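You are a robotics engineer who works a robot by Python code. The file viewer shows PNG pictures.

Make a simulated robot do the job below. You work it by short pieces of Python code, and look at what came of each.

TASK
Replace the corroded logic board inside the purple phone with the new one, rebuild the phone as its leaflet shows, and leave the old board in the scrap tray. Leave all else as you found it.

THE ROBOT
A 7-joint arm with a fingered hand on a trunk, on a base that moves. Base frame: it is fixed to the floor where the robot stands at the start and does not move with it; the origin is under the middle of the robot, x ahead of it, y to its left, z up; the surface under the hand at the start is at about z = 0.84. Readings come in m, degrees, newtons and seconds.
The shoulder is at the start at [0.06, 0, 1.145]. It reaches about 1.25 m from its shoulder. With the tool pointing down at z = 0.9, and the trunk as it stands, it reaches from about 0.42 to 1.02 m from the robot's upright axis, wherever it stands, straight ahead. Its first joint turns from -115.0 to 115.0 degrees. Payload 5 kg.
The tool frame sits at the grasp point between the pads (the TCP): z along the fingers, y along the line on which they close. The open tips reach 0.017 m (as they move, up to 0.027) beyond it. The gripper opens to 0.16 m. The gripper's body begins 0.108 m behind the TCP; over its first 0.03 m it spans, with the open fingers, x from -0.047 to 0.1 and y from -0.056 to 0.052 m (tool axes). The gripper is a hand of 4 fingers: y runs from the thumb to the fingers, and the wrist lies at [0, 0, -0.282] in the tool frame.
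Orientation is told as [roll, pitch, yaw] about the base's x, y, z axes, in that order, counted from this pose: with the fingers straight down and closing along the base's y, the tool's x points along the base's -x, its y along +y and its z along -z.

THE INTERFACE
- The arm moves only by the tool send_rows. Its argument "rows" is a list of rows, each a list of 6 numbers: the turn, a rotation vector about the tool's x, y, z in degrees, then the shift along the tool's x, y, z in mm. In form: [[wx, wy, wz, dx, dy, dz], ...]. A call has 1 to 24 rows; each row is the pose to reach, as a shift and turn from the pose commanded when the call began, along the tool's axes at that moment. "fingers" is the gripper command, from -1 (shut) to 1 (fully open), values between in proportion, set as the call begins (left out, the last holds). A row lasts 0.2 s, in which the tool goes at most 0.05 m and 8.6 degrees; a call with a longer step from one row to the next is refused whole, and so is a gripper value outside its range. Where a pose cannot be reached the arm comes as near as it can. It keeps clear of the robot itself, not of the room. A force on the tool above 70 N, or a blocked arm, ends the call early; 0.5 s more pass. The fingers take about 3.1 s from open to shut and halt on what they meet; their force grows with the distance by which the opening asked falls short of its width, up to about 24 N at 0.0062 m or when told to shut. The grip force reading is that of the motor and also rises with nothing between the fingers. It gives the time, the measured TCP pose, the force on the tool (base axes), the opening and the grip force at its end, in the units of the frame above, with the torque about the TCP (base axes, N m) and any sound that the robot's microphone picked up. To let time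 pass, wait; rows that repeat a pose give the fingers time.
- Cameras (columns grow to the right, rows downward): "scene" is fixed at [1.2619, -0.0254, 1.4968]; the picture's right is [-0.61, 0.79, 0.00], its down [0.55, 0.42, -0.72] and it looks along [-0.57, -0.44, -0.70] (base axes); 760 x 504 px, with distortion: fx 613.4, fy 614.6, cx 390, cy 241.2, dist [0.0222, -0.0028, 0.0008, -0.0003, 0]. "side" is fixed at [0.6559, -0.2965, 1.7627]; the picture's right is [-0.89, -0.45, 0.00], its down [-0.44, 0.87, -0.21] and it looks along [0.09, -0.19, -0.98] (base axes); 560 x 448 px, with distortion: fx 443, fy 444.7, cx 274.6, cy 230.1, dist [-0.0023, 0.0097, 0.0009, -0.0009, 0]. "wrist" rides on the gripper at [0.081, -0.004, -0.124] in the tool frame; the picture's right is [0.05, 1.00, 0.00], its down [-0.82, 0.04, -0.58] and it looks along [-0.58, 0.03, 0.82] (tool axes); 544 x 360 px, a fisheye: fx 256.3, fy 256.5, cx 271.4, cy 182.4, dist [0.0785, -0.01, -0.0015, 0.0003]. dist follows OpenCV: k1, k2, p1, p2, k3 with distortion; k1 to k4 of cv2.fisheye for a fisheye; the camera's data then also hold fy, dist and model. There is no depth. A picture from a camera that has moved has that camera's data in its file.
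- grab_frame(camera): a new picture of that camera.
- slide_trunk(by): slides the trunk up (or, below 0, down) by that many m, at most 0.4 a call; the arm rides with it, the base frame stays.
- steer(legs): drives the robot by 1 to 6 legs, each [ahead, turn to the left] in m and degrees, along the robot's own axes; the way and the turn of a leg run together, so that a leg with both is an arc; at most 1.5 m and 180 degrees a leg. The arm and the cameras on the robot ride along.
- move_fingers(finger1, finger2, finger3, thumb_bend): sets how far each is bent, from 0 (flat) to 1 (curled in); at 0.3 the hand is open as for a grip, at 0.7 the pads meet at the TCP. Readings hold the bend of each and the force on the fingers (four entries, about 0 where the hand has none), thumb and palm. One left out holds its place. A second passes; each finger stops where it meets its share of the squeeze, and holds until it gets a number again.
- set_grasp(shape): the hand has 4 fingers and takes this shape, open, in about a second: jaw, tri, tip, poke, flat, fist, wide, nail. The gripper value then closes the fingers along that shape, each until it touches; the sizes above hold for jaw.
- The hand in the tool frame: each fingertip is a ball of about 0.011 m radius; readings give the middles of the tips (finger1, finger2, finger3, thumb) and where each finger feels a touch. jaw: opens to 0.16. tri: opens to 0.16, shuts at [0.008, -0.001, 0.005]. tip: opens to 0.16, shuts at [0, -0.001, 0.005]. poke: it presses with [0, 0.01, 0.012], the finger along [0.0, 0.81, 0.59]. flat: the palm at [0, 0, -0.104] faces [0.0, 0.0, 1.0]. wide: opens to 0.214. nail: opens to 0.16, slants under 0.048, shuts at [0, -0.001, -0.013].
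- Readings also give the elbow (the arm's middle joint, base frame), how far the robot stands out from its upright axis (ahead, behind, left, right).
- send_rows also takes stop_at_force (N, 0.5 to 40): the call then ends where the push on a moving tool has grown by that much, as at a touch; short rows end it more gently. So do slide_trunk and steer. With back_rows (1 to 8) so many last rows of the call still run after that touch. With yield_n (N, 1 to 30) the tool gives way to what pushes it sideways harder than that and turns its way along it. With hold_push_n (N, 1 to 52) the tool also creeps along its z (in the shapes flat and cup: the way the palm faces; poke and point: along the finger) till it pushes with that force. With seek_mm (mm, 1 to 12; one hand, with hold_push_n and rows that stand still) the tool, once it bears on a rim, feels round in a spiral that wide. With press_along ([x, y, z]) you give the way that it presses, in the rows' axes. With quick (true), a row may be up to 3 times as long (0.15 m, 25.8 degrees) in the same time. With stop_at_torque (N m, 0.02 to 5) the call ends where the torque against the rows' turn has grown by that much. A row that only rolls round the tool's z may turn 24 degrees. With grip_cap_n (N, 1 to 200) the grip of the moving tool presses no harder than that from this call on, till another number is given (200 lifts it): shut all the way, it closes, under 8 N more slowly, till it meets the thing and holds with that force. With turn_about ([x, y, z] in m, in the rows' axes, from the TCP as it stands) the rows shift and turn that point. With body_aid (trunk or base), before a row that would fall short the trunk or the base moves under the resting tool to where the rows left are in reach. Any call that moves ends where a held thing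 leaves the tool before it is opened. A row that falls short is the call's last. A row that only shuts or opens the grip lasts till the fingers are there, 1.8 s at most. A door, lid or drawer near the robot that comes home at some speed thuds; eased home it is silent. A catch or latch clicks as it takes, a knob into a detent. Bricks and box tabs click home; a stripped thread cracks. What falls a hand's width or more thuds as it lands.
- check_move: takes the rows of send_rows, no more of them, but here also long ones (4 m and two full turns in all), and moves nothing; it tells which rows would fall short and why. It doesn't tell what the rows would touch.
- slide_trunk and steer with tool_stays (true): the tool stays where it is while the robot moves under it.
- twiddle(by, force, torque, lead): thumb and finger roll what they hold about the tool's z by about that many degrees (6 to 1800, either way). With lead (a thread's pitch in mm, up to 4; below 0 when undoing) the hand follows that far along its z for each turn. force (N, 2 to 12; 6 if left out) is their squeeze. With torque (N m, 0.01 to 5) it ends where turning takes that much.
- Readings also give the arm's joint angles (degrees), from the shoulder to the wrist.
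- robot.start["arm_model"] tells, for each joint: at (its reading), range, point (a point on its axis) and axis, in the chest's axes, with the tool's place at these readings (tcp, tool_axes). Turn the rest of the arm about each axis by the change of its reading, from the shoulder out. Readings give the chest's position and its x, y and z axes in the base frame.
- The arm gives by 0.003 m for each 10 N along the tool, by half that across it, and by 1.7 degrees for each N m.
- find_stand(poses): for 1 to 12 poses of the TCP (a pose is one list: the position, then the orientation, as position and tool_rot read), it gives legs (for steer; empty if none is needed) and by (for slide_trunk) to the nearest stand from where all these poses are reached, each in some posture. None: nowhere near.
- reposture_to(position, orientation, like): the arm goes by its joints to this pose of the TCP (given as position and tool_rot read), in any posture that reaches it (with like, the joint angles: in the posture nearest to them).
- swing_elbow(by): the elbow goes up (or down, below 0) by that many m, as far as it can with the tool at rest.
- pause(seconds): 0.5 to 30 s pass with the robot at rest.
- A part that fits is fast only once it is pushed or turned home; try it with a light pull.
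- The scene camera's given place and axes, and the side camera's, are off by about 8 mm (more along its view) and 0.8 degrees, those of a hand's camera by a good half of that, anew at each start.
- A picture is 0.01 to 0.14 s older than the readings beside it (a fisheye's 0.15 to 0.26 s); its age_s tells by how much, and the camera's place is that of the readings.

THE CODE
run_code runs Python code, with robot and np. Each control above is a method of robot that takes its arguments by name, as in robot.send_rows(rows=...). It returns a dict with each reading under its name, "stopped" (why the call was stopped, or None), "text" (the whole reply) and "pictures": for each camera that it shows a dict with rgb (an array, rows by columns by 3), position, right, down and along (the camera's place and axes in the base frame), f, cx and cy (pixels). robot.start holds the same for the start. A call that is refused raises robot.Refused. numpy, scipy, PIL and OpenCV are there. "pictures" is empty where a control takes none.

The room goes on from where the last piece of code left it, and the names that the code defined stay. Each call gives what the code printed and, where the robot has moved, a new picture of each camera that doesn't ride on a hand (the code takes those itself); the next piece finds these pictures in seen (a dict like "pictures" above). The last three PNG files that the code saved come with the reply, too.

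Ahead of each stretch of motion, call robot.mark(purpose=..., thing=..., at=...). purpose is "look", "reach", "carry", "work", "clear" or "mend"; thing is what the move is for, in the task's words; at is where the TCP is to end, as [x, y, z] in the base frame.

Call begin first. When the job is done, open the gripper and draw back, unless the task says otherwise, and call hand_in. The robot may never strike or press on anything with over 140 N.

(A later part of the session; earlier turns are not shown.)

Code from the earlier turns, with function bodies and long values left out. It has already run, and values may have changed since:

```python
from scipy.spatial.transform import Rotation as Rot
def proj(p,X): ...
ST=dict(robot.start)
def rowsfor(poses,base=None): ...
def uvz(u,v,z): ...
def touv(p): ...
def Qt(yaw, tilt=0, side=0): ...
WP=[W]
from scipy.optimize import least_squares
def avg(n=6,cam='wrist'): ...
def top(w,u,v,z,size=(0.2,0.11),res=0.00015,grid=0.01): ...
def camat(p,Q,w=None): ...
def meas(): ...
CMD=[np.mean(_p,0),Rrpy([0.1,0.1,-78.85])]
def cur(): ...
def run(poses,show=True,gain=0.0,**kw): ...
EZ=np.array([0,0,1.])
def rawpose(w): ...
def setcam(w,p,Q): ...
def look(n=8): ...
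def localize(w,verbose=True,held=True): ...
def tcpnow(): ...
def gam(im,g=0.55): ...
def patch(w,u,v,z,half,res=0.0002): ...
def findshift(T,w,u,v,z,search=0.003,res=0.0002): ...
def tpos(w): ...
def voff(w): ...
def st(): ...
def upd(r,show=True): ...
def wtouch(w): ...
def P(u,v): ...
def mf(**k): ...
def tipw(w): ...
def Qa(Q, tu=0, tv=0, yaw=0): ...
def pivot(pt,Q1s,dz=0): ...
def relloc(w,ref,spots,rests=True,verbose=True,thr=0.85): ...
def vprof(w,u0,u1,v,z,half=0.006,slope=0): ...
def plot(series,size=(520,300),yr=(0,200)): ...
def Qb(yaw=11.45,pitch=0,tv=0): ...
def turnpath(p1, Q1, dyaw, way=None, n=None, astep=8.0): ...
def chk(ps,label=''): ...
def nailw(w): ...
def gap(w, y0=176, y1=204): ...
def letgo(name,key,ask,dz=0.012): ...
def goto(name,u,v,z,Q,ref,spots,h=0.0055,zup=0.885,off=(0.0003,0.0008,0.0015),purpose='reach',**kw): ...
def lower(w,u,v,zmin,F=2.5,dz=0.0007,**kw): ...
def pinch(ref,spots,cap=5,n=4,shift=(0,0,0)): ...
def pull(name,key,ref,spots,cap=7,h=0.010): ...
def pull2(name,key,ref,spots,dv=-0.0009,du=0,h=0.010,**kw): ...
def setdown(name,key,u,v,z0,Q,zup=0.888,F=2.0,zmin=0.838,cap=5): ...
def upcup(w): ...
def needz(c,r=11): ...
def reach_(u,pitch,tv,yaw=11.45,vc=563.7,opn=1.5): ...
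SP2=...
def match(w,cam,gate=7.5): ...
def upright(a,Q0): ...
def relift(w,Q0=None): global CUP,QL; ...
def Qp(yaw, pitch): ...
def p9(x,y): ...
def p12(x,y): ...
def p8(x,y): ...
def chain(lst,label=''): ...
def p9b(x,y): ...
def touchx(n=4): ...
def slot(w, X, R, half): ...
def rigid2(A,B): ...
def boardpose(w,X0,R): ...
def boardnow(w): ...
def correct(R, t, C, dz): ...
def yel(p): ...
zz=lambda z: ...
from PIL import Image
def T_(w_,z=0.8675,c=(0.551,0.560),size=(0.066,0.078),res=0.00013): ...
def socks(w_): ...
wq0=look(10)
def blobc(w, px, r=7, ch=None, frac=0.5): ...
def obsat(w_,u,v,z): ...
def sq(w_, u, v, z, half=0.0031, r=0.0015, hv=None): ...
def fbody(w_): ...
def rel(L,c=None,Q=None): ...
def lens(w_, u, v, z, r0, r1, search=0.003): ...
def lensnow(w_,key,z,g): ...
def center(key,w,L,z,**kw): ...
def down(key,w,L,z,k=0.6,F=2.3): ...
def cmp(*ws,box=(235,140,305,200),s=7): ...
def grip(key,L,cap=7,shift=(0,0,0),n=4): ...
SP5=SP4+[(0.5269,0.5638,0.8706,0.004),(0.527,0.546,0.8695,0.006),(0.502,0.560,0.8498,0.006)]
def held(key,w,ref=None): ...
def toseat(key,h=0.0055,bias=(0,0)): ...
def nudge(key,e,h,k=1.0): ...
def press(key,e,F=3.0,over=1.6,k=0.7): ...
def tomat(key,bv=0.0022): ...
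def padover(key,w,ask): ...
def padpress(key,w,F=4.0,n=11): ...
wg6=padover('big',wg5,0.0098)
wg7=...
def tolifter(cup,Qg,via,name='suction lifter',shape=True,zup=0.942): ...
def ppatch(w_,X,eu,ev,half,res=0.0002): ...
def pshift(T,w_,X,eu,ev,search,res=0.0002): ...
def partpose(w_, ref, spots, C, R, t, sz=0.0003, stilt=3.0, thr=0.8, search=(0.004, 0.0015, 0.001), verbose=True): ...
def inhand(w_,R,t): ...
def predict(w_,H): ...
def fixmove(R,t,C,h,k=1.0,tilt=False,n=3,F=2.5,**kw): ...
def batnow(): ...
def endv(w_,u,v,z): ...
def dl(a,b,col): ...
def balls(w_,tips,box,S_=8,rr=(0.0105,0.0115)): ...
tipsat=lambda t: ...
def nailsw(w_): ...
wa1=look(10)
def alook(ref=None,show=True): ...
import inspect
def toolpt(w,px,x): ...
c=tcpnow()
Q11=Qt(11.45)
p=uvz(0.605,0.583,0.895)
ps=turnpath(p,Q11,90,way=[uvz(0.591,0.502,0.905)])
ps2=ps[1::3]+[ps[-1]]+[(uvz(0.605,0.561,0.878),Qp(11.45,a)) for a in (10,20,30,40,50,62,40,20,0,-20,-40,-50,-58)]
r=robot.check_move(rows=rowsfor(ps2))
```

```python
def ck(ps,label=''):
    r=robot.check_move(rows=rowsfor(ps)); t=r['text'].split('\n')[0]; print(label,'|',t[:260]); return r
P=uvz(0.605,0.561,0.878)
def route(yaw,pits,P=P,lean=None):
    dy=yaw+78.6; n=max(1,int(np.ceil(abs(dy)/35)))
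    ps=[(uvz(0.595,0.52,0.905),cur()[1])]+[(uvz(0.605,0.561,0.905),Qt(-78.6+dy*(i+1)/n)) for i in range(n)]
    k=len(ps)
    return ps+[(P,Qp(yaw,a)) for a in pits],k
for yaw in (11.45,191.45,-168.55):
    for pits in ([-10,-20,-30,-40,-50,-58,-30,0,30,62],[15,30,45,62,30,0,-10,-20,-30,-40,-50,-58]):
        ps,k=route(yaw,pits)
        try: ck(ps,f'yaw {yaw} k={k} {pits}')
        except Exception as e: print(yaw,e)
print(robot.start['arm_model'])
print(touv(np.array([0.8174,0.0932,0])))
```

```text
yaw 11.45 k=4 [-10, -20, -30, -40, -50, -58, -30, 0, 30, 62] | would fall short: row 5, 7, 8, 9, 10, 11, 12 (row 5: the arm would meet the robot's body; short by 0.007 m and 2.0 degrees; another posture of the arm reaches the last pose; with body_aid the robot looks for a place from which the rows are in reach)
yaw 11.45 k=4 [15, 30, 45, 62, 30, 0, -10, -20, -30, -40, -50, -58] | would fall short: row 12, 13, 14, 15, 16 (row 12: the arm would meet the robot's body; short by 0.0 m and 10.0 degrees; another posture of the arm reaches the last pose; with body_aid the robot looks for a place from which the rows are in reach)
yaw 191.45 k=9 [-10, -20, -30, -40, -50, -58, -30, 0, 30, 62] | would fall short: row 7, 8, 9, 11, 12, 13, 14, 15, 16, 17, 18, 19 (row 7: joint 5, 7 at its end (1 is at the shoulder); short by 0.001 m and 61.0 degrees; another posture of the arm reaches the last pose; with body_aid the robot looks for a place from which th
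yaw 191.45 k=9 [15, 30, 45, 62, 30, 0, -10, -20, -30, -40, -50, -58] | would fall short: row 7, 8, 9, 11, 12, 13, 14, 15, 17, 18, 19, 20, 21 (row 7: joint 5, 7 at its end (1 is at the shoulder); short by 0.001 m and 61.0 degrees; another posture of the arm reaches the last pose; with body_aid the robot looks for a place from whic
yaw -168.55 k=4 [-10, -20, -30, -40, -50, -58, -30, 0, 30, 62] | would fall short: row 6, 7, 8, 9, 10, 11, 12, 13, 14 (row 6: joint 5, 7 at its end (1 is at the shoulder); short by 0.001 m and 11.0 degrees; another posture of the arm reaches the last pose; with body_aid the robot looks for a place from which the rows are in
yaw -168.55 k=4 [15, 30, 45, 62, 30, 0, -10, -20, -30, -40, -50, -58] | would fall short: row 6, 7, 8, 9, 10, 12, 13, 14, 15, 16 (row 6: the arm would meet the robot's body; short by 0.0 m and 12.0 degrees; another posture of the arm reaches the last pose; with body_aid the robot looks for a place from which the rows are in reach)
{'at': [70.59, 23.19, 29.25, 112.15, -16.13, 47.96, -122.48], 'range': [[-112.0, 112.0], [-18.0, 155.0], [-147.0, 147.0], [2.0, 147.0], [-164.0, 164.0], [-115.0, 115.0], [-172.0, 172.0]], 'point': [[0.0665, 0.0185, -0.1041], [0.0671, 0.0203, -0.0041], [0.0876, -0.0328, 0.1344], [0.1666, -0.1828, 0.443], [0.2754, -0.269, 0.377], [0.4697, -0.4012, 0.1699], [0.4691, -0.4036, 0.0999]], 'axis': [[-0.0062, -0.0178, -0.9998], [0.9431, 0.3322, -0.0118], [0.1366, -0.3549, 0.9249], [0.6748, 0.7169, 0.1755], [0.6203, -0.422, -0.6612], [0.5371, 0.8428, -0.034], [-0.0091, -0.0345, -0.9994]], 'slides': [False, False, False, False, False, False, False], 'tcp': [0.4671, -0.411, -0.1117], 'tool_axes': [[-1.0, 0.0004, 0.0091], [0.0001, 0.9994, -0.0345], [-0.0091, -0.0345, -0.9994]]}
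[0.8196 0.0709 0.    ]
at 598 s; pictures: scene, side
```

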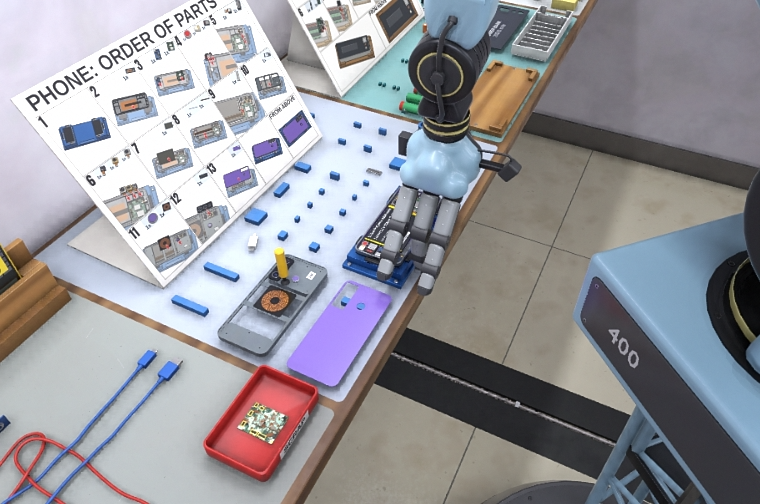

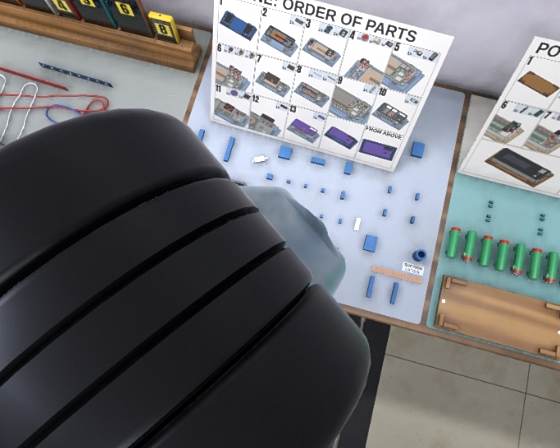

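```python
AM=robot.start['arm_model']
_at=np.array(AM['at']); _pt=np.array(AM['point']); _ax=np.array(AM['axis']); _ax/=np.linalg.norm(_ax,axis=1)[:,None]; JR=np.array(AM['range'])
def armfk(q,dz=0,pts=False):
    C=np.array(ST['chest axes']).T; c0=np.array(ST['chest position'])+[0,0,dz]
    Rm=np.eye(3); t=np.zeros(3); P_=[]
    for i in range(7):
        P_.append(c0+C@(Rm@_pt[i]+t))
        Ri=Rot.from_rotvec(_ax[i]*np.radians(q[i]-_at[i])).as_matrix()
        t=Rm@(_pt[i]-Ri@_pt[i])+t; Rm=Rm@Ri
    p=c0+C@(Rm@np.array(AM['tcp'])+t); Q=C@Rm@np.array(AM['tool_axes']).T
    return (p,Q,np.array(P_)) if pts else (p,Q)
qn=np.array(ST['joint angles']); p,Q,PP=armfk(qn,pts=True); print(p,meas()[0],Rot.from_matrix(Q@meas()[1].T).as_rotvec(degrees=True)); print(np.array([touv(x) for x in PP]).round(3))
def armik(p,Q,q0,dz=0,w=0.02):
    q0=np.clip(np.array(q0,float),JR[:,0]+1.01,JR[:,1]-1.01)
    def f(q):
        pp,QQ=armfk(q,dz); return np.r_[(pp-p)*1000,Rot.from_matrix(QQ@Q.T).as_rotvec(degrees=True)*5,w*(q-q0)]
    s=least_squares(f,q0,bounds=(JR[:,0]+1,JR[:,1]-1)); return s.x,np.linalg.norm(s.fun[:6])
def follow(ps,q0,dz=0,every=1):
    q=np.array(q0,float)
    for i,(p,Q) in enumerate(ps):
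        q,e=armik(p,Q,q,dz)
        if i%every==0 or i==len(ps)-1: print(i,q.round(0),round(e,1))
    return q
print('yaw 11, flipped wrist'); 
ps,k=route(11.45,[0,15,30,45,62]); q62=follow(ps,qn)
print('then down'); follow([(P,Qp(11.45,a)) for a in (45,30,15,0,-10,-20,-30,-40,-50,-58)],q62)
```

```text
[ 0.6922 -0.3632  0.8747] [ 0.6797 -0.3722  0.8708] [-0.67    0.8834 -0.0352]
[[0.877 0.107 1.164]
 [0.878 0.106 1.264]
 [0.816 0.185 1.376]
 [0.654 0.395 1.607]
 [0.626 0.45  1.466]
 [0.618 0.493 1.156]
 [0.615 0.493 1.086]]
yaw 11, flipped wrist
0 [ 91.  41.  13. 128. 142. -15.  91.] 0.0
1 [ 96.  44.  23. 123. 136. -22.  69.] 0.0
2 [102.  46.  29. 123. 127. -25.  46.] 0.0
3 [106.  48.  35. 123. 121. -29.  21.] 0.0
4 [104.  50.  32. 122. 118. -27.  24.] 0.0
5 [ 93.  48.  27. 127.  91. -32.  57.] 0.0
6 [ 84.  51.  25. 129.  79. -47.  76.] 0.0
7 [ 75.  56.  21. 128.  76. -62.  86.] 0.0
8 [ 65.  63.  17. 125.  78. -77.  94.] 0.0
then down
0 [ 75.  55.  21. 128.  76. -61.  86.] 0.0
1 [ 84.  51.  25. 129.  79. -46.  76.] 0.0
2 [ 95.  49.  29. 127.  90. -34.  57.] 0.0
3 [111.  54.  41. 122. 109. -34.  30.] 0.0
4 [111.  54.  36. 118. 135. -30.   2.] 0.0
5 [111.  55.  32. 114. 160. -33. -23.] 0.0
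6 [111.  59.  33. 108. 163. -41. -27.] 30.5
7 [111.  64.  36. 101. 163. -52. -28.] 63.8
8 [111.  72.  39.  91. 163. -65. -30.] 92.5
9 [111.  80.  43.  80. 163. -78. -33.] 110.2
at 598 s; pictures: none, as the robot has not moved
```

```python
def flipposes(a0,a1,s0,n,P=P,up=0.045,yaw=11.45):
    out=[]
    for i in range(1,n+1):
        f=i/n; a=a0+(a1-a0)*f; b=np.sin(np.pi*f)
        Q=Qp(yaw,a)
        out.append((P+EZ*up*b,Qa(Q,0,s0*b)))
    return out
ps0,k=route(11.45,[20,40,62])
print(touv(Qa(Qt(11.45),0,20)[:,2]).round(2))
for s0 in (10,15,20,25,30,35):
    ck(ps0+flipposes(62,-58,s0,16),f's0={s0} k={len(ps0)}')
follow(flipposes(62,-58,22,16),q62)
```

```text
[ 0.    0.34 -0.94]
s0=10 k=7 | every row is in reach
s0=15 k=7 | every row is in reach
s0=20 k=7 | would fall short: row 17, 18, 19, 20, 21, 22, 23 (row 17: the arm would meet the robot's body; short by 0.003 m and 7.0 degrees; another posture of the arm reaches the last pose; with body_aid the robot looks for a place from which the rows are in reach)
s0=25 k=7 | would fall short: row 16, 17, 18, 19, 20, 21, 22, 23 (row 16: the arm would meet the robot's body; short by 0.001 m and 4.0 degrees; another posture of the arm reaches the last pose; with body_aid the robot looks for a place from which the rows are in reach)
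s0=30 k=7 | would fall short: row 17, 18, 19, 20, 21, 22, 23 (row 17: the arm can't take that pose from this posture; short by 0.003 m and 8.0 degrees; another posture of the arm reaches the last pose; with body_aid the robot looks for a place from which the rows are in r
s0=35 k=7 | would fall short: row 17, 18, 19, 20, 21, 22, 23 (row 17: joint 7 at its end (1 is at the shoulder); short by 0.002 m and 7.0 degrees; another posture of the arm reaches the last pose; with body_aid the robot looks for a place from which the rows are in reach)
0 [ 69.  58.  19. 129.  74. -71.  96.] 0.0
1 [ 75.  54.  21. 132.  69. -64.  98.] 0.0
2 [ 80.  50.  23. 136.  62. -57. 101.] 0.0
3 [ 87.  47.  25. 138.  55. -49. 102.] 0.0
4 [ 94.  45.  27. 139.  48. -42. 104.] 0.0
5 [101.  44.  30. 139.  42. -33. 104.] 0.0
6 [108.  44.  32. 138.  37. -24. 103.] 0.0
7 [111.  43.  31. 136.  31. -13. 105.] 0.0
8 [111.  43.  28. 132. -21.  -3. 155.] 0.3
9 [111.  44.  25. 128.  42.  10.  89.] 0.1
10 [108.  46.  20. 123.  38.  22.  93.] 0.0
11 [106.  48.  16. 118.  34.  33.  97.] 0.0
12 [104.  52.  14. 112.  31.  43. 101.] 0.0
13 [103.  56.  12. 105.  29.  53. 105.] 0.0
14 [103.  61.  12.  99.  27.  62. 108.] 0.0
15 [102.  66.  11.  93.  27.  71. 112.] 0.0
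at 598 s; pictures: scene, side
```

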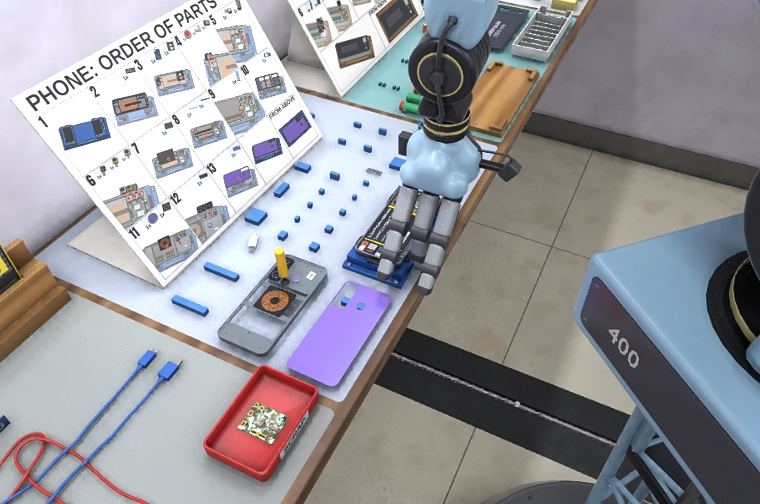

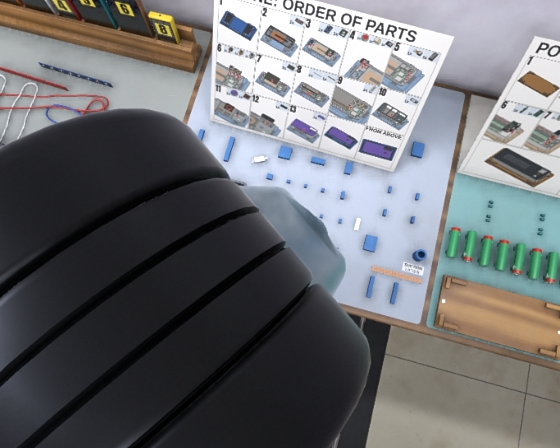

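```python
Qc=cur()[1]; c=tcpnow()
yawnow=np.degrees(np.arctan2(-Qc[1,0],-Qc[0,0])); print(yawnow)
dy=11.45-yawnow
Q11h=Rot.from_rotvec(np.radians(dy)*EZ).as_matrix()@Qc
tgt=uvz(0.5997,0.5828,0.8965)
robot.mark(purpose='mend',thing='antenna',at=list(uvz(0.5997,0.5828,0.8905)))
up=[(uvz(c[0],c[1]-0.001*k,z),Qc) for k,z in ((0.5,0.876),(1,0.887),(1,0.898))]
CM0=[x.copy() for x in CMD]; CMD[:]=[up[-1][0],Qc]
tp=turnpath(tgt,Q11h,dy,way=[uvz(0.593,0.51,0.908),uvz(0.5997,0.575,0.908)],astep=6.5)
CMD[:]=CM0
ps=up+tp+[tp[-1]]; print(len(ps)); chk(ps)
print(SP2,SP5)
```

```text
-78.4879123492699
20
 every row is in reach
[(0.5074, 0.5227, 0.8505, 0.004), (0.507, 0.5984, 0.85, 0.004), (0.5185, 0.5755, 0.868, 0.003), (0.5185, 0.5465, 0.868, 0.003), (0.502, 0.5125, 0.8498, 0.004), (0.502, 0.609, 0.8498, 0.004), (0.481, 0.5235, 0.848, 0.006), (0.461, 0.513, 0.848, 0.006), (0.524, 0.595, 0.8714, 0.004), (0.524, 0.527, 0.8714, 0.004), (0.477, 0.669, 0.8435, 0.006)] [(0.5074, 0.5227, 0.8505, 0.004), (0.507, 0.5984, 0.85, 0.004), (0.5185, 0.5755, 0.868, 0.003), (0.5185, 0.5465, 0.868, 0.003), (0.502, 0.5125, 0.8498, 0.004), (0.502, 0.609, 0.8498, 0.004), (0.524, 0.595, 0.8714, 0.004), (0.524, 0.527, 0.8714, 0.004), (0.5269, 0.5638, 0.8706, 0.004), (0.527, 0.546, 0.8695, 0.006), (0.502, 0.56, 0.8498, 0.006)]
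at 598 s; pictures: scene, side
```

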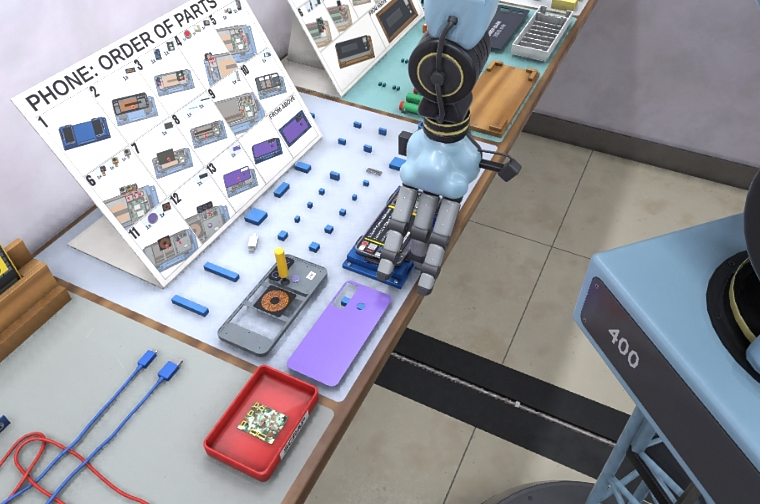

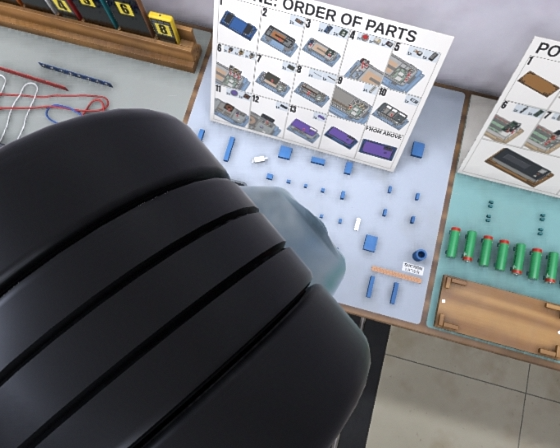

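```python
run(ps); st(); wb0=look(10); nailsw(wb0); wtouch(wb0)
Image.fromarray(gam(wb0['rgb'],0.7)).crop((100,40,460,300)).resize((1440,1040),Image.LANCZOS).save('a.png')
print(ST['joint angles'])
```

```text
t 602.0 cup [600.3 580.5 896.5] rot [-1.0, -0.6, 11.5] Fuv [-0.2  0.1 -0.5] T [0.01, -0.01, 0.01] w 0.1375 stop None
   meas-cmd [ 0.6 -2.3  0. ]
   tips [-0.0002, 0.0659, 0.0075] [0.0001, -0.0251, 0.0047] touch [None, [-0.0053, 0.0702, 0.019], None, [-0.006, -0.0281, 0.0185]] ff [0.1, 3.3, 0.0, 0.1, 3.3, 0.0] 3.5 bend [0.01, 0.42, 0.01, 0.64] idle [0.0306, 0.124, -0.0144]
  loc n=3+0 rms 0.84 cmd [599.7 582.8 896.5] vis-cmd [-0.55 -1.32  1.61] [ 0.67 -0.25 -2.45]
   nail tips: thumb [598.  610.9 879.4] finger [602.3 512.3 877.1]
    contact [607.6 511.9 877.9]
    contact [604.1 610.1 880.2]
[101.0, 46.5, 30.2, 123.0, 122.6, -24.5, 21.4]
at 602 s; pictures: scene, side, a.png
```

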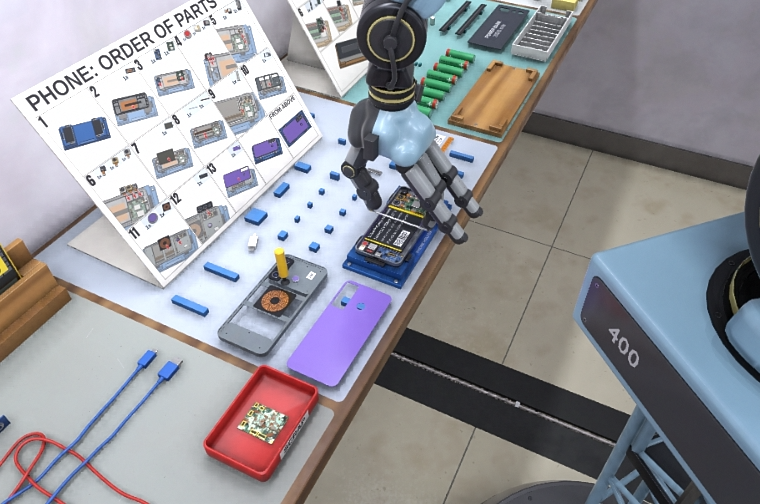

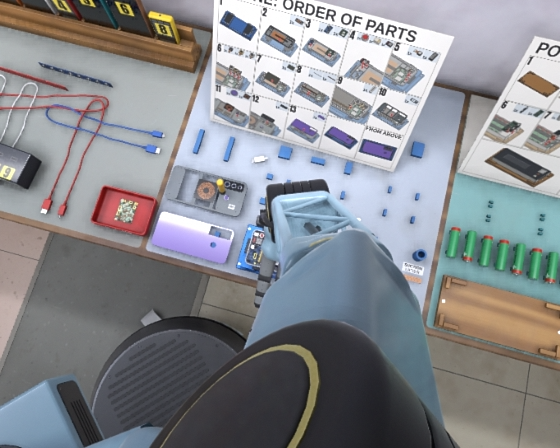

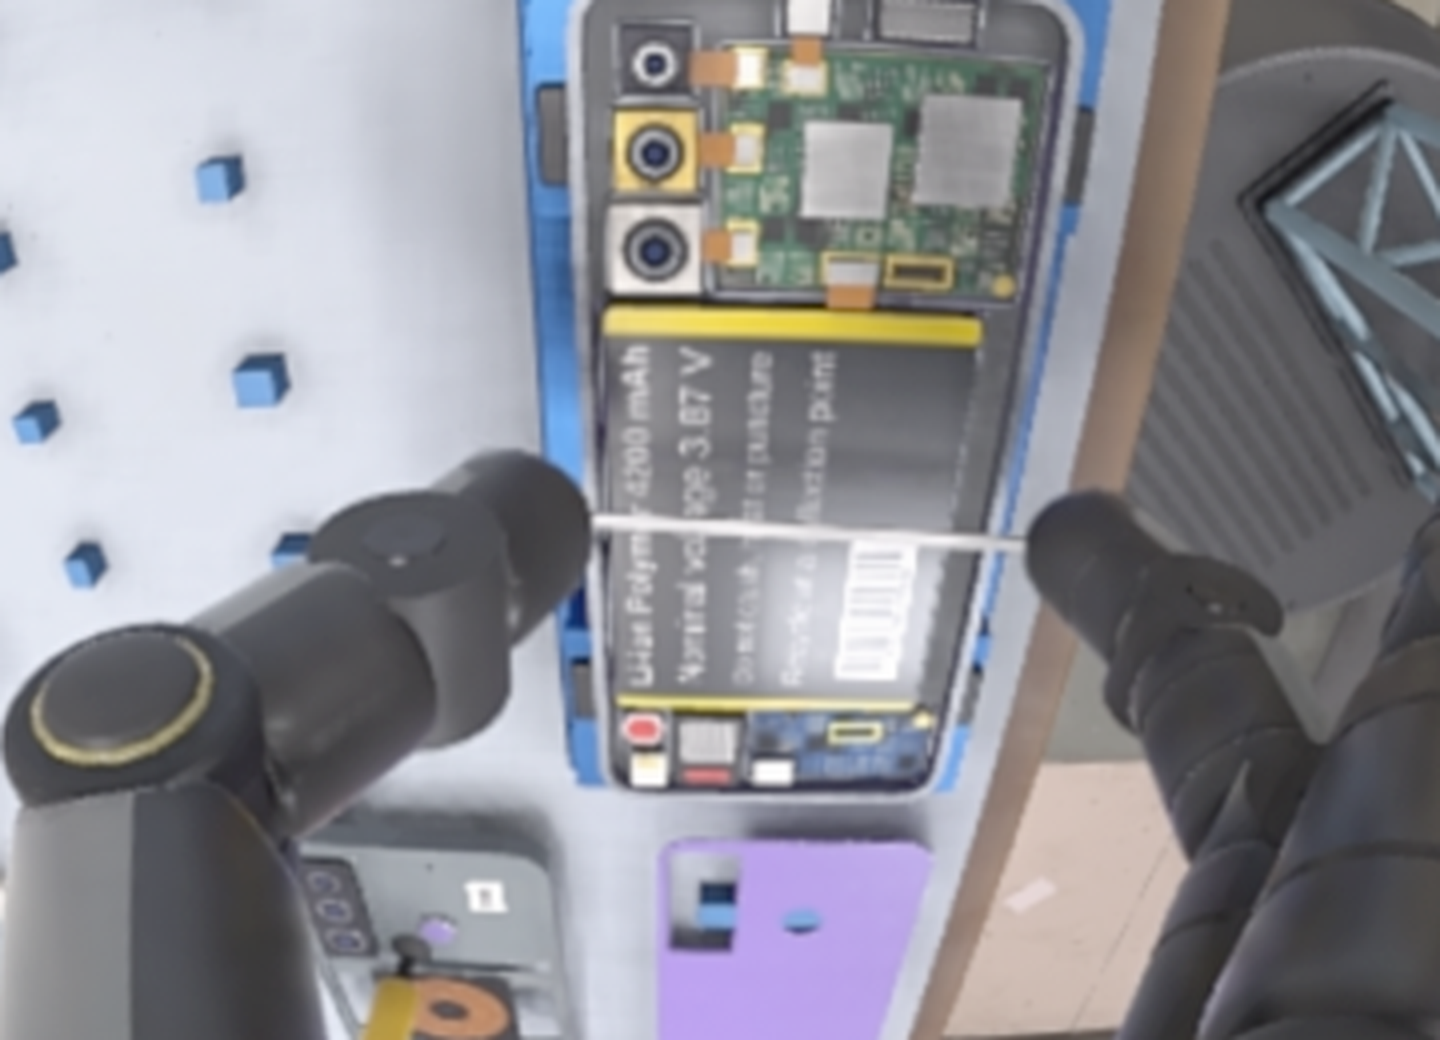

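```python
def yawof(Q): return np.degrees(np.arctan2(-Q[1,0],-Q[0,0]))
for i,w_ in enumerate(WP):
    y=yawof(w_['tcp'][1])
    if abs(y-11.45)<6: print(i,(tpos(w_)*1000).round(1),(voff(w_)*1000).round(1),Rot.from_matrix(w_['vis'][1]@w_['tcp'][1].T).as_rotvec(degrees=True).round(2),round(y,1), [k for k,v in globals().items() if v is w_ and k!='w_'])
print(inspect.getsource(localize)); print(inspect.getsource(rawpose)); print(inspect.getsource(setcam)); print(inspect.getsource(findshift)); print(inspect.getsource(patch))
```

```text
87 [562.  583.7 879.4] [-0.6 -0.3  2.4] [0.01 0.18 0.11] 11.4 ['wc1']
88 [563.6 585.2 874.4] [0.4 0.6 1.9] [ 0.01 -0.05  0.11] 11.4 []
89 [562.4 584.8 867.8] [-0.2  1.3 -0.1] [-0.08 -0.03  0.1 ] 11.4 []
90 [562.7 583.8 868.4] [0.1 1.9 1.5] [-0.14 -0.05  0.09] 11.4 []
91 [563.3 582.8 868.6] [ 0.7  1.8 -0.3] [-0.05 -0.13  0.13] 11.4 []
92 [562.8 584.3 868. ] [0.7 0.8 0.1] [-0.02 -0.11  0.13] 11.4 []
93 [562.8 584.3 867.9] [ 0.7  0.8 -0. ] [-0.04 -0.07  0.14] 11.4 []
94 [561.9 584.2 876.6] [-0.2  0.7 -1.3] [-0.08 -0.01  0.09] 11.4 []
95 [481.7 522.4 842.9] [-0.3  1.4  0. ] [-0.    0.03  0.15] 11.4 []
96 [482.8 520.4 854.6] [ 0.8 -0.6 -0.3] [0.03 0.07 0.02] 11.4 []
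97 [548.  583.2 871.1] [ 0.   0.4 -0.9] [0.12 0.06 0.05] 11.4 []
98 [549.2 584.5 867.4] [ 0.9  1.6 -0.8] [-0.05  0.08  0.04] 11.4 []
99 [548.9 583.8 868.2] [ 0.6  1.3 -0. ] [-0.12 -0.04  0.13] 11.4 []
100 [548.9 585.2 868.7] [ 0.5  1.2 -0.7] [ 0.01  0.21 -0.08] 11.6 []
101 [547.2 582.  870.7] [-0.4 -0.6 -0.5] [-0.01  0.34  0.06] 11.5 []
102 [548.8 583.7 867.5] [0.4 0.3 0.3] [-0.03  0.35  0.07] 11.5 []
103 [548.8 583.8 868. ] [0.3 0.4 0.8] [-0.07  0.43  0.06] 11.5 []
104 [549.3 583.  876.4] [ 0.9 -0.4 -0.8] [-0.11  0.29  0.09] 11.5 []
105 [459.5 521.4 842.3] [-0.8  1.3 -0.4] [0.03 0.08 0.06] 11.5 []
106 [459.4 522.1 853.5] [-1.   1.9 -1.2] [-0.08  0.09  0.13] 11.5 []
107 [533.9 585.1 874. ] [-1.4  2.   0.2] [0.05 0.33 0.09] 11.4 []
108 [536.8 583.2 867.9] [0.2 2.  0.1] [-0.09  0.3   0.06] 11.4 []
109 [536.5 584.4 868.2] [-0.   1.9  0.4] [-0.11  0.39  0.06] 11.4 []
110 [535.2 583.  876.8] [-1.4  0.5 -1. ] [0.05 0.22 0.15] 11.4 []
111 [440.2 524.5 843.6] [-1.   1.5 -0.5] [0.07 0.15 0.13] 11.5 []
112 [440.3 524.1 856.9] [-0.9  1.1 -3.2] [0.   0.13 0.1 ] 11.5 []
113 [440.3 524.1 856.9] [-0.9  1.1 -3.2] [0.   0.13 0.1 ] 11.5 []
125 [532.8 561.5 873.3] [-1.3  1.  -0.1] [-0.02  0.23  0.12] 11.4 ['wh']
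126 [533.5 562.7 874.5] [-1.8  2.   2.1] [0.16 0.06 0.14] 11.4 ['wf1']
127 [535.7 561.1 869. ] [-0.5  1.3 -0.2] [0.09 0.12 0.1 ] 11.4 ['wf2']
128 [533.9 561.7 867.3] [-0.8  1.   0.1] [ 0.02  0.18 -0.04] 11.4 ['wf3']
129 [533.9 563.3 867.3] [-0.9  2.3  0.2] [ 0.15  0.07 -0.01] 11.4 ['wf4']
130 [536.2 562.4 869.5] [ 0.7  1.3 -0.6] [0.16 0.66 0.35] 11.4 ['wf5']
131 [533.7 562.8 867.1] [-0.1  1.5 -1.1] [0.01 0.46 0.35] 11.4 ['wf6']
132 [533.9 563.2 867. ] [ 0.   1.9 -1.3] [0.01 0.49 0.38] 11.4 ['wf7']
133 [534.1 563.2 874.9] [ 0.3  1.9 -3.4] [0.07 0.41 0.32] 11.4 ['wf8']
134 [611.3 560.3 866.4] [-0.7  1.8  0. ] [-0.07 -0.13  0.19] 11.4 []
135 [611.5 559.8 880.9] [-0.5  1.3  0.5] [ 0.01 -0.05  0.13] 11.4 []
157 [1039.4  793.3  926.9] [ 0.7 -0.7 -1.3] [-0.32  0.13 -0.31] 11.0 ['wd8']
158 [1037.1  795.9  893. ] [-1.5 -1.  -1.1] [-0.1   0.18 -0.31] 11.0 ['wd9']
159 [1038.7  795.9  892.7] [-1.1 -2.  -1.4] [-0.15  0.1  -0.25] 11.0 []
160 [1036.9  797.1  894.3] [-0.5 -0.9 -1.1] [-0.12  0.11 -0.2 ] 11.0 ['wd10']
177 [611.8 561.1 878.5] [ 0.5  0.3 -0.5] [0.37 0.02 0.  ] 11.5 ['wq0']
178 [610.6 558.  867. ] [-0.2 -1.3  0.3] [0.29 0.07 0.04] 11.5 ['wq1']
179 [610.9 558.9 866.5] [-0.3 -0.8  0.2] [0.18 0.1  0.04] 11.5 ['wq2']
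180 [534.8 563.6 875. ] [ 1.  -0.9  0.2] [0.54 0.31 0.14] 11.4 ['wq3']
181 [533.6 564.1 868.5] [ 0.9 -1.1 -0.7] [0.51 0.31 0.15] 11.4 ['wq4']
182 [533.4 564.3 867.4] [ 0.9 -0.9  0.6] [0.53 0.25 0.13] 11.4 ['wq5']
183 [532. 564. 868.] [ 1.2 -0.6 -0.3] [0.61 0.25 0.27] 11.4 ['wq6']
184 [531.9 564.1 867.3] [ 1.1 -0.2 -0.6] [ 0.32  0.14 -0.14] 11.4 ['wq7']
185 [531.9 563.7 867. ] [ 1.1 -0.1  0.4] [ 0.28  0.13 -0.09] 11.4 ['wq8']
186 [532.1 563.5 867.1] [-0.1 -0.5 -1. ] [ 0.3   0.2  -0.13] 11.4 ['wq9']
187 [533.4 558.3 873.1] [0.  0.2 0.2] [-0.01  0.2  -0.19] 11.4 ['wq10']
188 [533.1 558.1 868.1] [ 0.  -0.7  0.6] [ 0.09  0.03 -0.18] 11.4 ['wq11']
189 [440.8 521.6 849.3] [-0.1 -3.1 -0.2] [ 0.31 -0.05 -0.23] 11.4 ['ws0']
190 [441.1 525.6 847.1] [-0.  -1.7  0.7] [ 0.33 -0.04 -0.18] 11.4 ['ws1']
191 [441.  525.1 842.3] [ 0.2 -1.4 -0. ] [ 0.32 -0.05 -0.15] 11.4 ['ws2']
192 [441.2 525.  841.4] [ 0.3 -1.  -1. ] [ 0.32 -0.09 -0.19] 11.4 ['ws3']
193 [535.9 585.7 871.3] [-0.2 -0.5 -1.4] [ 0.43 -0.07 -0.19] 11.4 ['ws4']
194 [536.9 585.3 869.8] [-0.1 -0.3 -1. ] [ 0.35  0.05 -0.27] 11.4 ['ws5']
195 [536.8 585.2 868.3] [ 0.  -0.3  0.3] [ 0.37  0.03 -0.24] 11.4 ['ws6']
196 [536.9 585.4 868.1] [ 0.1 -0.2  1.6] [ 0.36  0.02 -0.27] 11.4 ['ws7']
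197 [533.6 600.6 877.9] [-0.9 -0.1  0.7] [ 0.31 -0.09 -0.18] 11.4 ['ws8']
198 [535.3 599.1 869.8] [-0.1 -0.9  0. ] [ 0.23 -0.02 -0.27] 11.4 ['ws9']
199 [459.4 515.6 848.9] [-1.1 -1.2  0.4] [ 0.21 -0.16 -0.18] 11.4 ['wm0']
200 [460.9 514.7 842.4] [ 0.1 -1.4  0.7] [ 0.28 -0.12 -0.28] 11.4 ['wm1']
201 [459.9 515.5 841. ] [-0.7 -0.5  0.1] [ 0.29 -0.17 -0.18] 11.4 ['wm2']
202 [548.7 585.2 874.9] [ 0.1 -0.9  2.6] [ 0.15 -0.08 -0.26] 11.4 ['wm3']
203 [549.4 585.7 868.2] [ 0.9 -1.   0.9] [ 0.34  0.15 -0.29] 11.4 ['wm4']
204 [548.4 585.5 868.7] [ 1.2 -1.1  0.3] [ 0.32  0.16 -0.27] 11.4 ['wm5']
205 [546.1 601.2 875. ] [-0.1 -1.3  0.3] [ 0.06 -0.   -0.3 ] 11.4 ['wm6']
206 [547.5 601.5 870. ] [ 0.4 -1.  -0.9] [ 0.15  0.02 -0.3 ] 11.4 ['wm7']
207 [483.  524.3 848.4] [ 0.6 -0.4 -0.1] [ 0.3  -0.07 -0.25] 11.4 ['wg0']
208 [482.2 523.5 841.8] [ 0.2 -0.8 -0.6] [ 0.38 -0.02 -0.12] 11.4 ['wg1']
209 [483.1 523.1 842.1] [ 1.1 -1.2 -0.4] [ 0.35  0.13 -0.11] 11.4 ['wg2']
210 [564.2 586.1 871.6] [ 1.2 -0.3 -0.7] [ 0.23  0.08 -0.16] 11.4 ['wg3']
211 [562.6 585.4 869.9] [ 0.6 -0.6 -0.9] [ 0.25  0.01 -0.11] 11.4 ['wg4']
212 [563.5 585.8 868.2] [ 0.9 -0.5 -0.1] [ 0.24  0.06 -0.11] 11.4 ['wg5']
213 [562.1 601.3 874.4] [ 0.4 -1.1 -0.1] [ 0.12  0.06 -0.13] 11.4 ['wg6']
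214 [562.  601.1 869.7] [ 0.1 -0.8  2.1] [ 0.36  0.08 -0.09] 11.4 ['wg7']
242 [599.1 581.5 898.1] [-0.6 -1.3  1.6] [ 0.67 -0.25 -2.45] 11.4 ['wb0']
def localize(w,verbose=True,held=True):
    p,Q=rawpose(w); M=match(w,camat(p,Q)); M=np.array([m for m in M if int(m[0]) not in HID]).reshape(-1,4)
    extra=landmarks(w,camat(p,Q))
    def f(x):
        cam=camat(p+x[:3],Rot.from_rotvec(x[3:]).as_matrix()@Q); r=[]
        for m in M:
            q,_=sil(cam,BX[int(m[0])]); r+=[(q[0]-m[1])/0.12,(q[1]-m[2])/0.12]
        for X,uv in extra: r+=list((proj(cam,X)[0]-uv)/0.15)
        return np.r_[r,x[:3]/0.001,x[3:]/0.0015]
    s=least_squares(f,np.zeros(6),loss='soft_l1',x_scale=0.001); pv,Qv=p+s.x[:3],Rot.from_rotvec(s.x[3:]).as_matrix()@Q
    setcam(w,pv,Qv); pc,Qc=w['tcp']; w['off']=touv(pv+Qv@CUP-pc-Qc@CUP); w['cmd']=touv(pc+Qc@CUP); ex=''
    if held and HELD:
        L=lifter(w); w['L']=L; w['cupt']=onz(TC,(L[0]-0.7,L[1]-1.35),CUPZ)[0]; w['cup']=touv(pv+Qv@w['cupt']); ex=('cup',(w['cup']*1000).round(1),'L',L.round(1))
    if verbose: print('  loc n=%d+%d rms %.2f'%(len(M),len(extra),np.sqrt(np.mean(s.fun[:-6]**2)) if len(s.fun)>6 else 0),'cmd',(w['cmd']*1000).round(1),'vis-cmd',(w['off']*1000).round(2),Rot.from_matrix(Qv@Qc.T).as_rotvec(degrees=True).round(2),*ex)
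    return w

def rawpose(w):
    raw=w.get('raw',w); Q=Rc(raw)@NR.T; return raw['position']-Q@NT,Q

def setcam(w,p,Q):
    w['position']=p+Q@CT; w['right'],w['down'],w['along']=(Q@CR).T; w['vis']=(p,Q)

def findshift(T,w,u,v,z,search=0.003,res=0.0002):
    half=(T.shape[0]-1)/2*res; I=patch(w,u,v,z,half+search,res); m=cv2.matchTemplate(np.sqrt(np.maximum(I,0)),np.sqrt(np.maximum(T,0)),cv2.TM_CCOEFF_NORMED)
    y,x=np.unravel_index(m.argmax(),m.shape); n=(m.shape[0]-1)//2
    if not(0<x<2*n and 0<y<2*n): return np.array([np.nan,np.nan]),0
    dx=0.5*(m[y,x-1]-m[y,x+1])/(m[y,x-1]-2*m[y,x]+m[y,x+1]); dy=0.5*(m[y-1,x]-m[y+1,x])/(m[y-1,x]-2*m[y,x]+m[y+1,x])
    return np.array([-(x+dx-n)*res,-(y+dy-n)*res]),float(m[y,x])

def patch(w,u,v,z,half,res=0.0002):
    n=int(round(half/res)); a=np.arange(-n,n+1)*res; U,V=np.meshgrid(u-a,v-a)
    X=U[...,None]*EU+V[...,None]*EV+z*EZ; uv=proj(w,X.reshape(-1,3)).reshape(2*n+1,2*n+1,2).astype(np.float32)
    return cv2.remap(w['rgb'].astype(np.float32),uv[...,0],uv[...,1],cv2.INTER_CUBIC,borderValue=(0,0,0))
at 602 s; pictures: none, as the robot has not moved
```

```python
def loc2(w,pairs,rv0=(0.3,0.05,-0.2),thr=0.8,srot=0.3,spos=0.002,verbose=True,search=(0.004,0.0015,0.001)):
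    p0,Q0=rawpose(w); Qs=Rot.from_rotvec(np.radians(rv0)).as_matrix()@w['tcp'][1]; ps=p0.copy(); setcam(w,ps,Qs); x0=np.zeros(6)
    for sr in search:
        obs=[]
        for ref,spots in pairs:
            for (u,v,z,h) in spots:
                X=uvz(u,v,z)
                if not all(12<proj(c,X)[0][0]<532 and 8<proj(c,X)[0][1]<352 for c in (w,ref)): continue
                d,s=findshift(patch(ref,u,v,z,h),w,u,v,z,sr)
                if s>thr: obs.append((X,proj(w,uvz(u+d[0],v+d[1],z))[0]))
        def f(x):
            cam=camat(ps+x[:3],Rot.from_rotvec(x[3:]).as_matrix()@Qs); r=[]
            for X,uv in obs: r+=list((proj(cam,X)[0]-uv)/0.15)
            return np.r_[r,x[:3]/spos,x[3:]/np.radians(srot)]
        s=least_squares(f,x0,loss='soft_l1',x_scale=0.001); x0=s.x; setcam(w,ps+s.x[:3],Rot.from_rotvec(s.x[3:]).as_matrix()@Qs)
    if verbose: print('  loc2 n=%d rms %.2f'%(len(obs),np.sqrt(np.mean(s.fun[:-6]**2)) if len(obs) else 0),'tcp',(tpos(w)*1000).round(2),'vis-cmd',(voff(w)*1000).round(2),Rot.from_matrix(w['vis'][1]@w['tcp'][1].T).as_rotvec(degrees=True).round(2))
    w['res']=[((touv(X)*1000).round(0),s.fun[2*i:2*i+2].round(1)) for i,(X,_) in enumerate(obs)]
    return w
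def shot(n=10):
    p=avg(n); p['tcp']=cur(); p['raw']={k:p[k] for k in ('position','right','down','along')}; WP.append(p); return p
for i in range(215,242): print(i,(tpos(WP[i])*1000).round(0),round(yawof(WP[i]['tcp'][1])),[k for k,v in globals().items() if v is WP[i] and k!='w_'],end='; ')
ims=[top(x,0.6,0.56,0.8705,size=(0.19,0.1),res=0.00025) for x in (wa1,wg7,wq0)]
wb0=loc2(wb0,[(wg7,SP5),(wg6,SP5)])
ims.append(top(wb0,0.6,0.56,0.8705,size=(0.19,0.1),res=0.00025))
Image.fromarray(gam(np.vstack([np.hstack(ims[:2]),np.hstack(ims[2:])]),0.7)).save('a.png')
```

```text
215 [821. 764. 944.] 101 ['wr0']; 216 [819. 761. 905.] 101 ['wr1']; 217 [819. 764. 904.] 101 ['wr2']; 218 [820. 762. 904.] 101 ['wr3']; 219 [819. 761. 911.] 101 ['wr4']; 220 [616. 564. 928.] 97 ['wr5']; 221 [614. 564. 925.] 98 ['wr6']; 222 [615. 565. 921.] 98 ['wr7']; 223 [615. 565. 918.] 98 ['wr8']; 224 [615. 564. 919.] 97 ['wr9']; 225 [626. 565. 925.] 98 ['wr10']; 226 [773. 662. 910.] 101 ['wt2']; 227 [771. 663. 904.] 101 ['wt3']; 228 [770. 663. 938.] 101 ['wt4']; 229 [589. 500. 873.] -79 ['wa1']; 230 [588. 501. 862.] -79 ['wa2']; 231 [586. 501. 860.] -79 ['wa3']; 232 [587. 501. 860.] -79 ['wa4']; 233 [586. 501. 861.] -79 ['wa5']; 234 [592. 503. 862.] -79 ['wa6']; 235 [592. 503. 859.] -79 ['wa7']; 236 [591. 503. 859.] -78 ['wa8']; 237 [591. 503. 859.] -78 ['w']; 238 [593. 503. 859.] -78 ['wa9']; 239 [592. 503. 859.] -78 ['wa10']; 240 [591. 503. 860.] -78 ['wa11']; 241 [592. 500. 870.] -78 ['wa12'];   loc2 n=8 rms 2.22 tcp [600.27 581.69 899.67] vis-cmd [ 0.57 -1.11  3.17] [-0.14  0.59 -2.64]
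at 602 s; pictures: a.png
```

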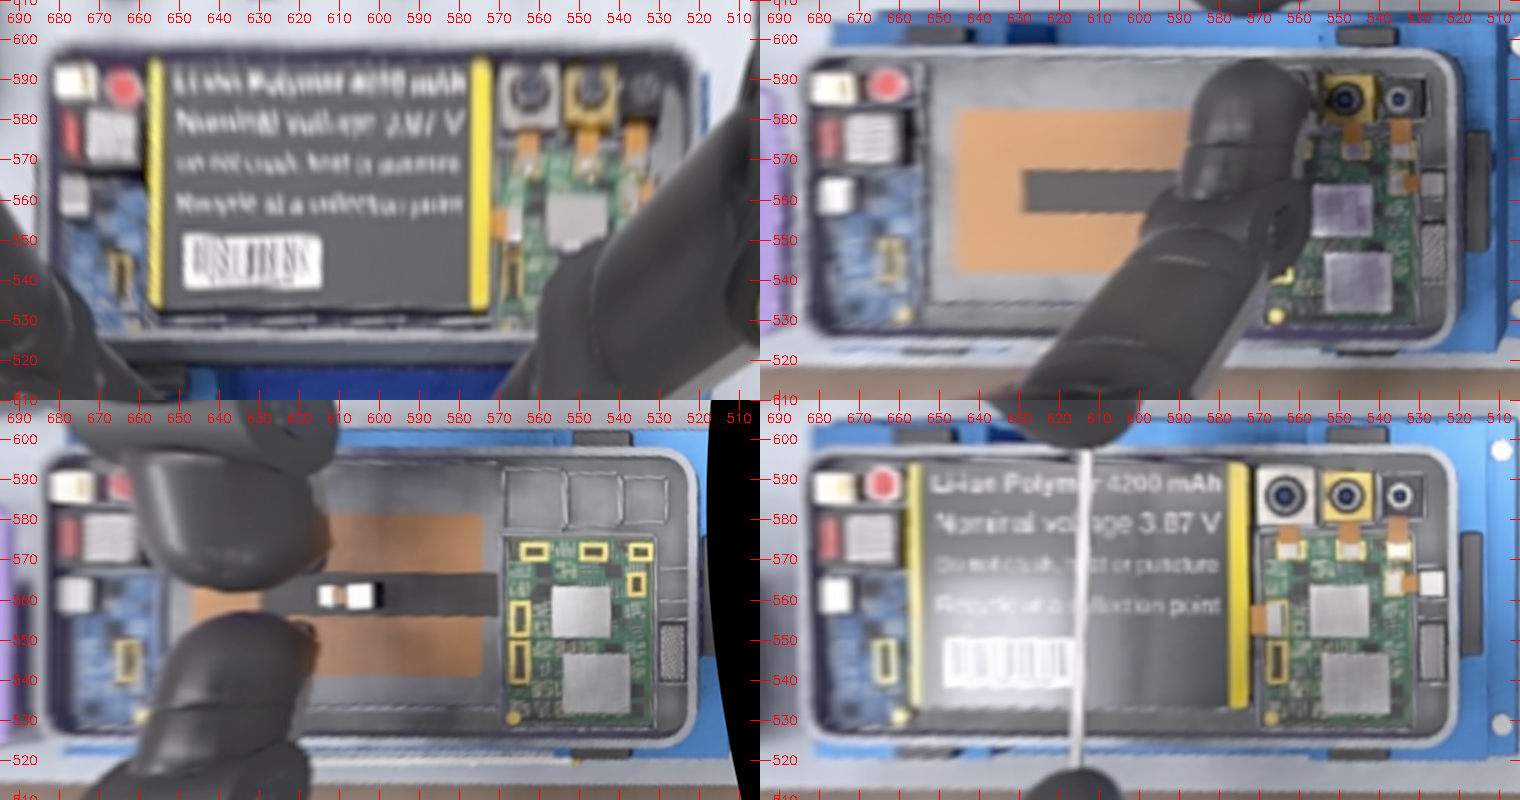

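```python
SPY=[(0.5074,0.5227,0.8505,0.004),(0.507,0.5984,0.85,0.004),(0.524,0.595,0.8714,0.004),(0.524,0.527,0.8714,0.004),(0.5269,0.5638,0.8706,0.004),(0.527,0.546,0.8695,0.006),
     (0.535,0.5855,0.8725,0.004),(0.548,0.5855,0.8725,0.005),(0.549,0.5572,0.8695,0.009),(0.545,0.539,0.8695,0.009),(0.5665,0.5305,0.8685,0.003),(0.6643,0.5888,0.8701,0.005),(0.668,0.576,0.8695,0.006),(0.676,0.561,0.87,0.005),(0.6635,0.5445,0.8685,0.006),(0.677,0.588,0.87,0.004)]
run(rel([(0,0.5,-2.5),(0,1,-4),(0,1,-4),(0,1,-4)])); st()
wb1=loc2(shot(),[(wg7,SPY)]); nailsw(wb1); wtouch(wb1); print(wb1['res'])
Image.fromarray(gam(top(wb1,0.6,0.56,0.874,size=(0.19,0.12),res=0.000125),0.7)).save('a.png')
```

```text
t 602.8 cup [600.9 582.2 892.7] rot [-1.2, -0.4, 11.1] Fuv [-0.7  0.5  0.7] T [-0.01, -0.02, -0.04] w 0.1375 stop None
   >> mean force: [-0.05, 0.05, -0.31]
   meas-cmd [ 1.2 -1.6  0.2]
   tips [-0.0002, 0.0659, 0.0075] [0.0001, -0.0251, 0.0047] touch [None, [-0.0047, 0.0695, 0.0193], None, [-0.0064, -0.0275, 0.0191]] ff [0.0, 3.2, 0.0, 0.0, 3.3, 0.0] 3.2 bend [0.01, 0.42, 0.01, 0.64] idle [0.0306, 0.124, -0.0144]
  loc2 n=11 rms 1.92 tcp [600.37 582.68 893.75] vis-cmd [ 0.67 -1.12  1.25] [ 0.43  0.08 -0.1 ]
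   nail tips: thumb [600.4 612.2 875.2] finger [600.5 513.5 872.6]
    contact [605.2 513.6 873. ]
    contact [606.8 610.6 875.3]
[(array([507., 523., 850.]), array([ 1.8, -2.6])), (array([524., 527., 871.]), array([-0.3,  4.2])), (array([527., 564., 871.]), array([-0.3,  1.8])), (array([535., 586., 872.]), array([0.3, 0.6])), (array([549., 557., 870.]), array([ 1.5, -2.5])), (array([545., 539., 870.]), array([-3.1, -2.2])), (array([566., 530., 868.]), array([-0.2, -0.3])), (array([664., 589., 870.]), array([ 0.1, -3.6])), (array([668., 576., 870.]), array([-0. ,  3.3])), (array([676., 561., 870.]), array([-1.4,  0.2])), (array([677., 588., 870.]), array([0.6, 0.5]))]
at 603 s; pictures: scene, side, a.png
```

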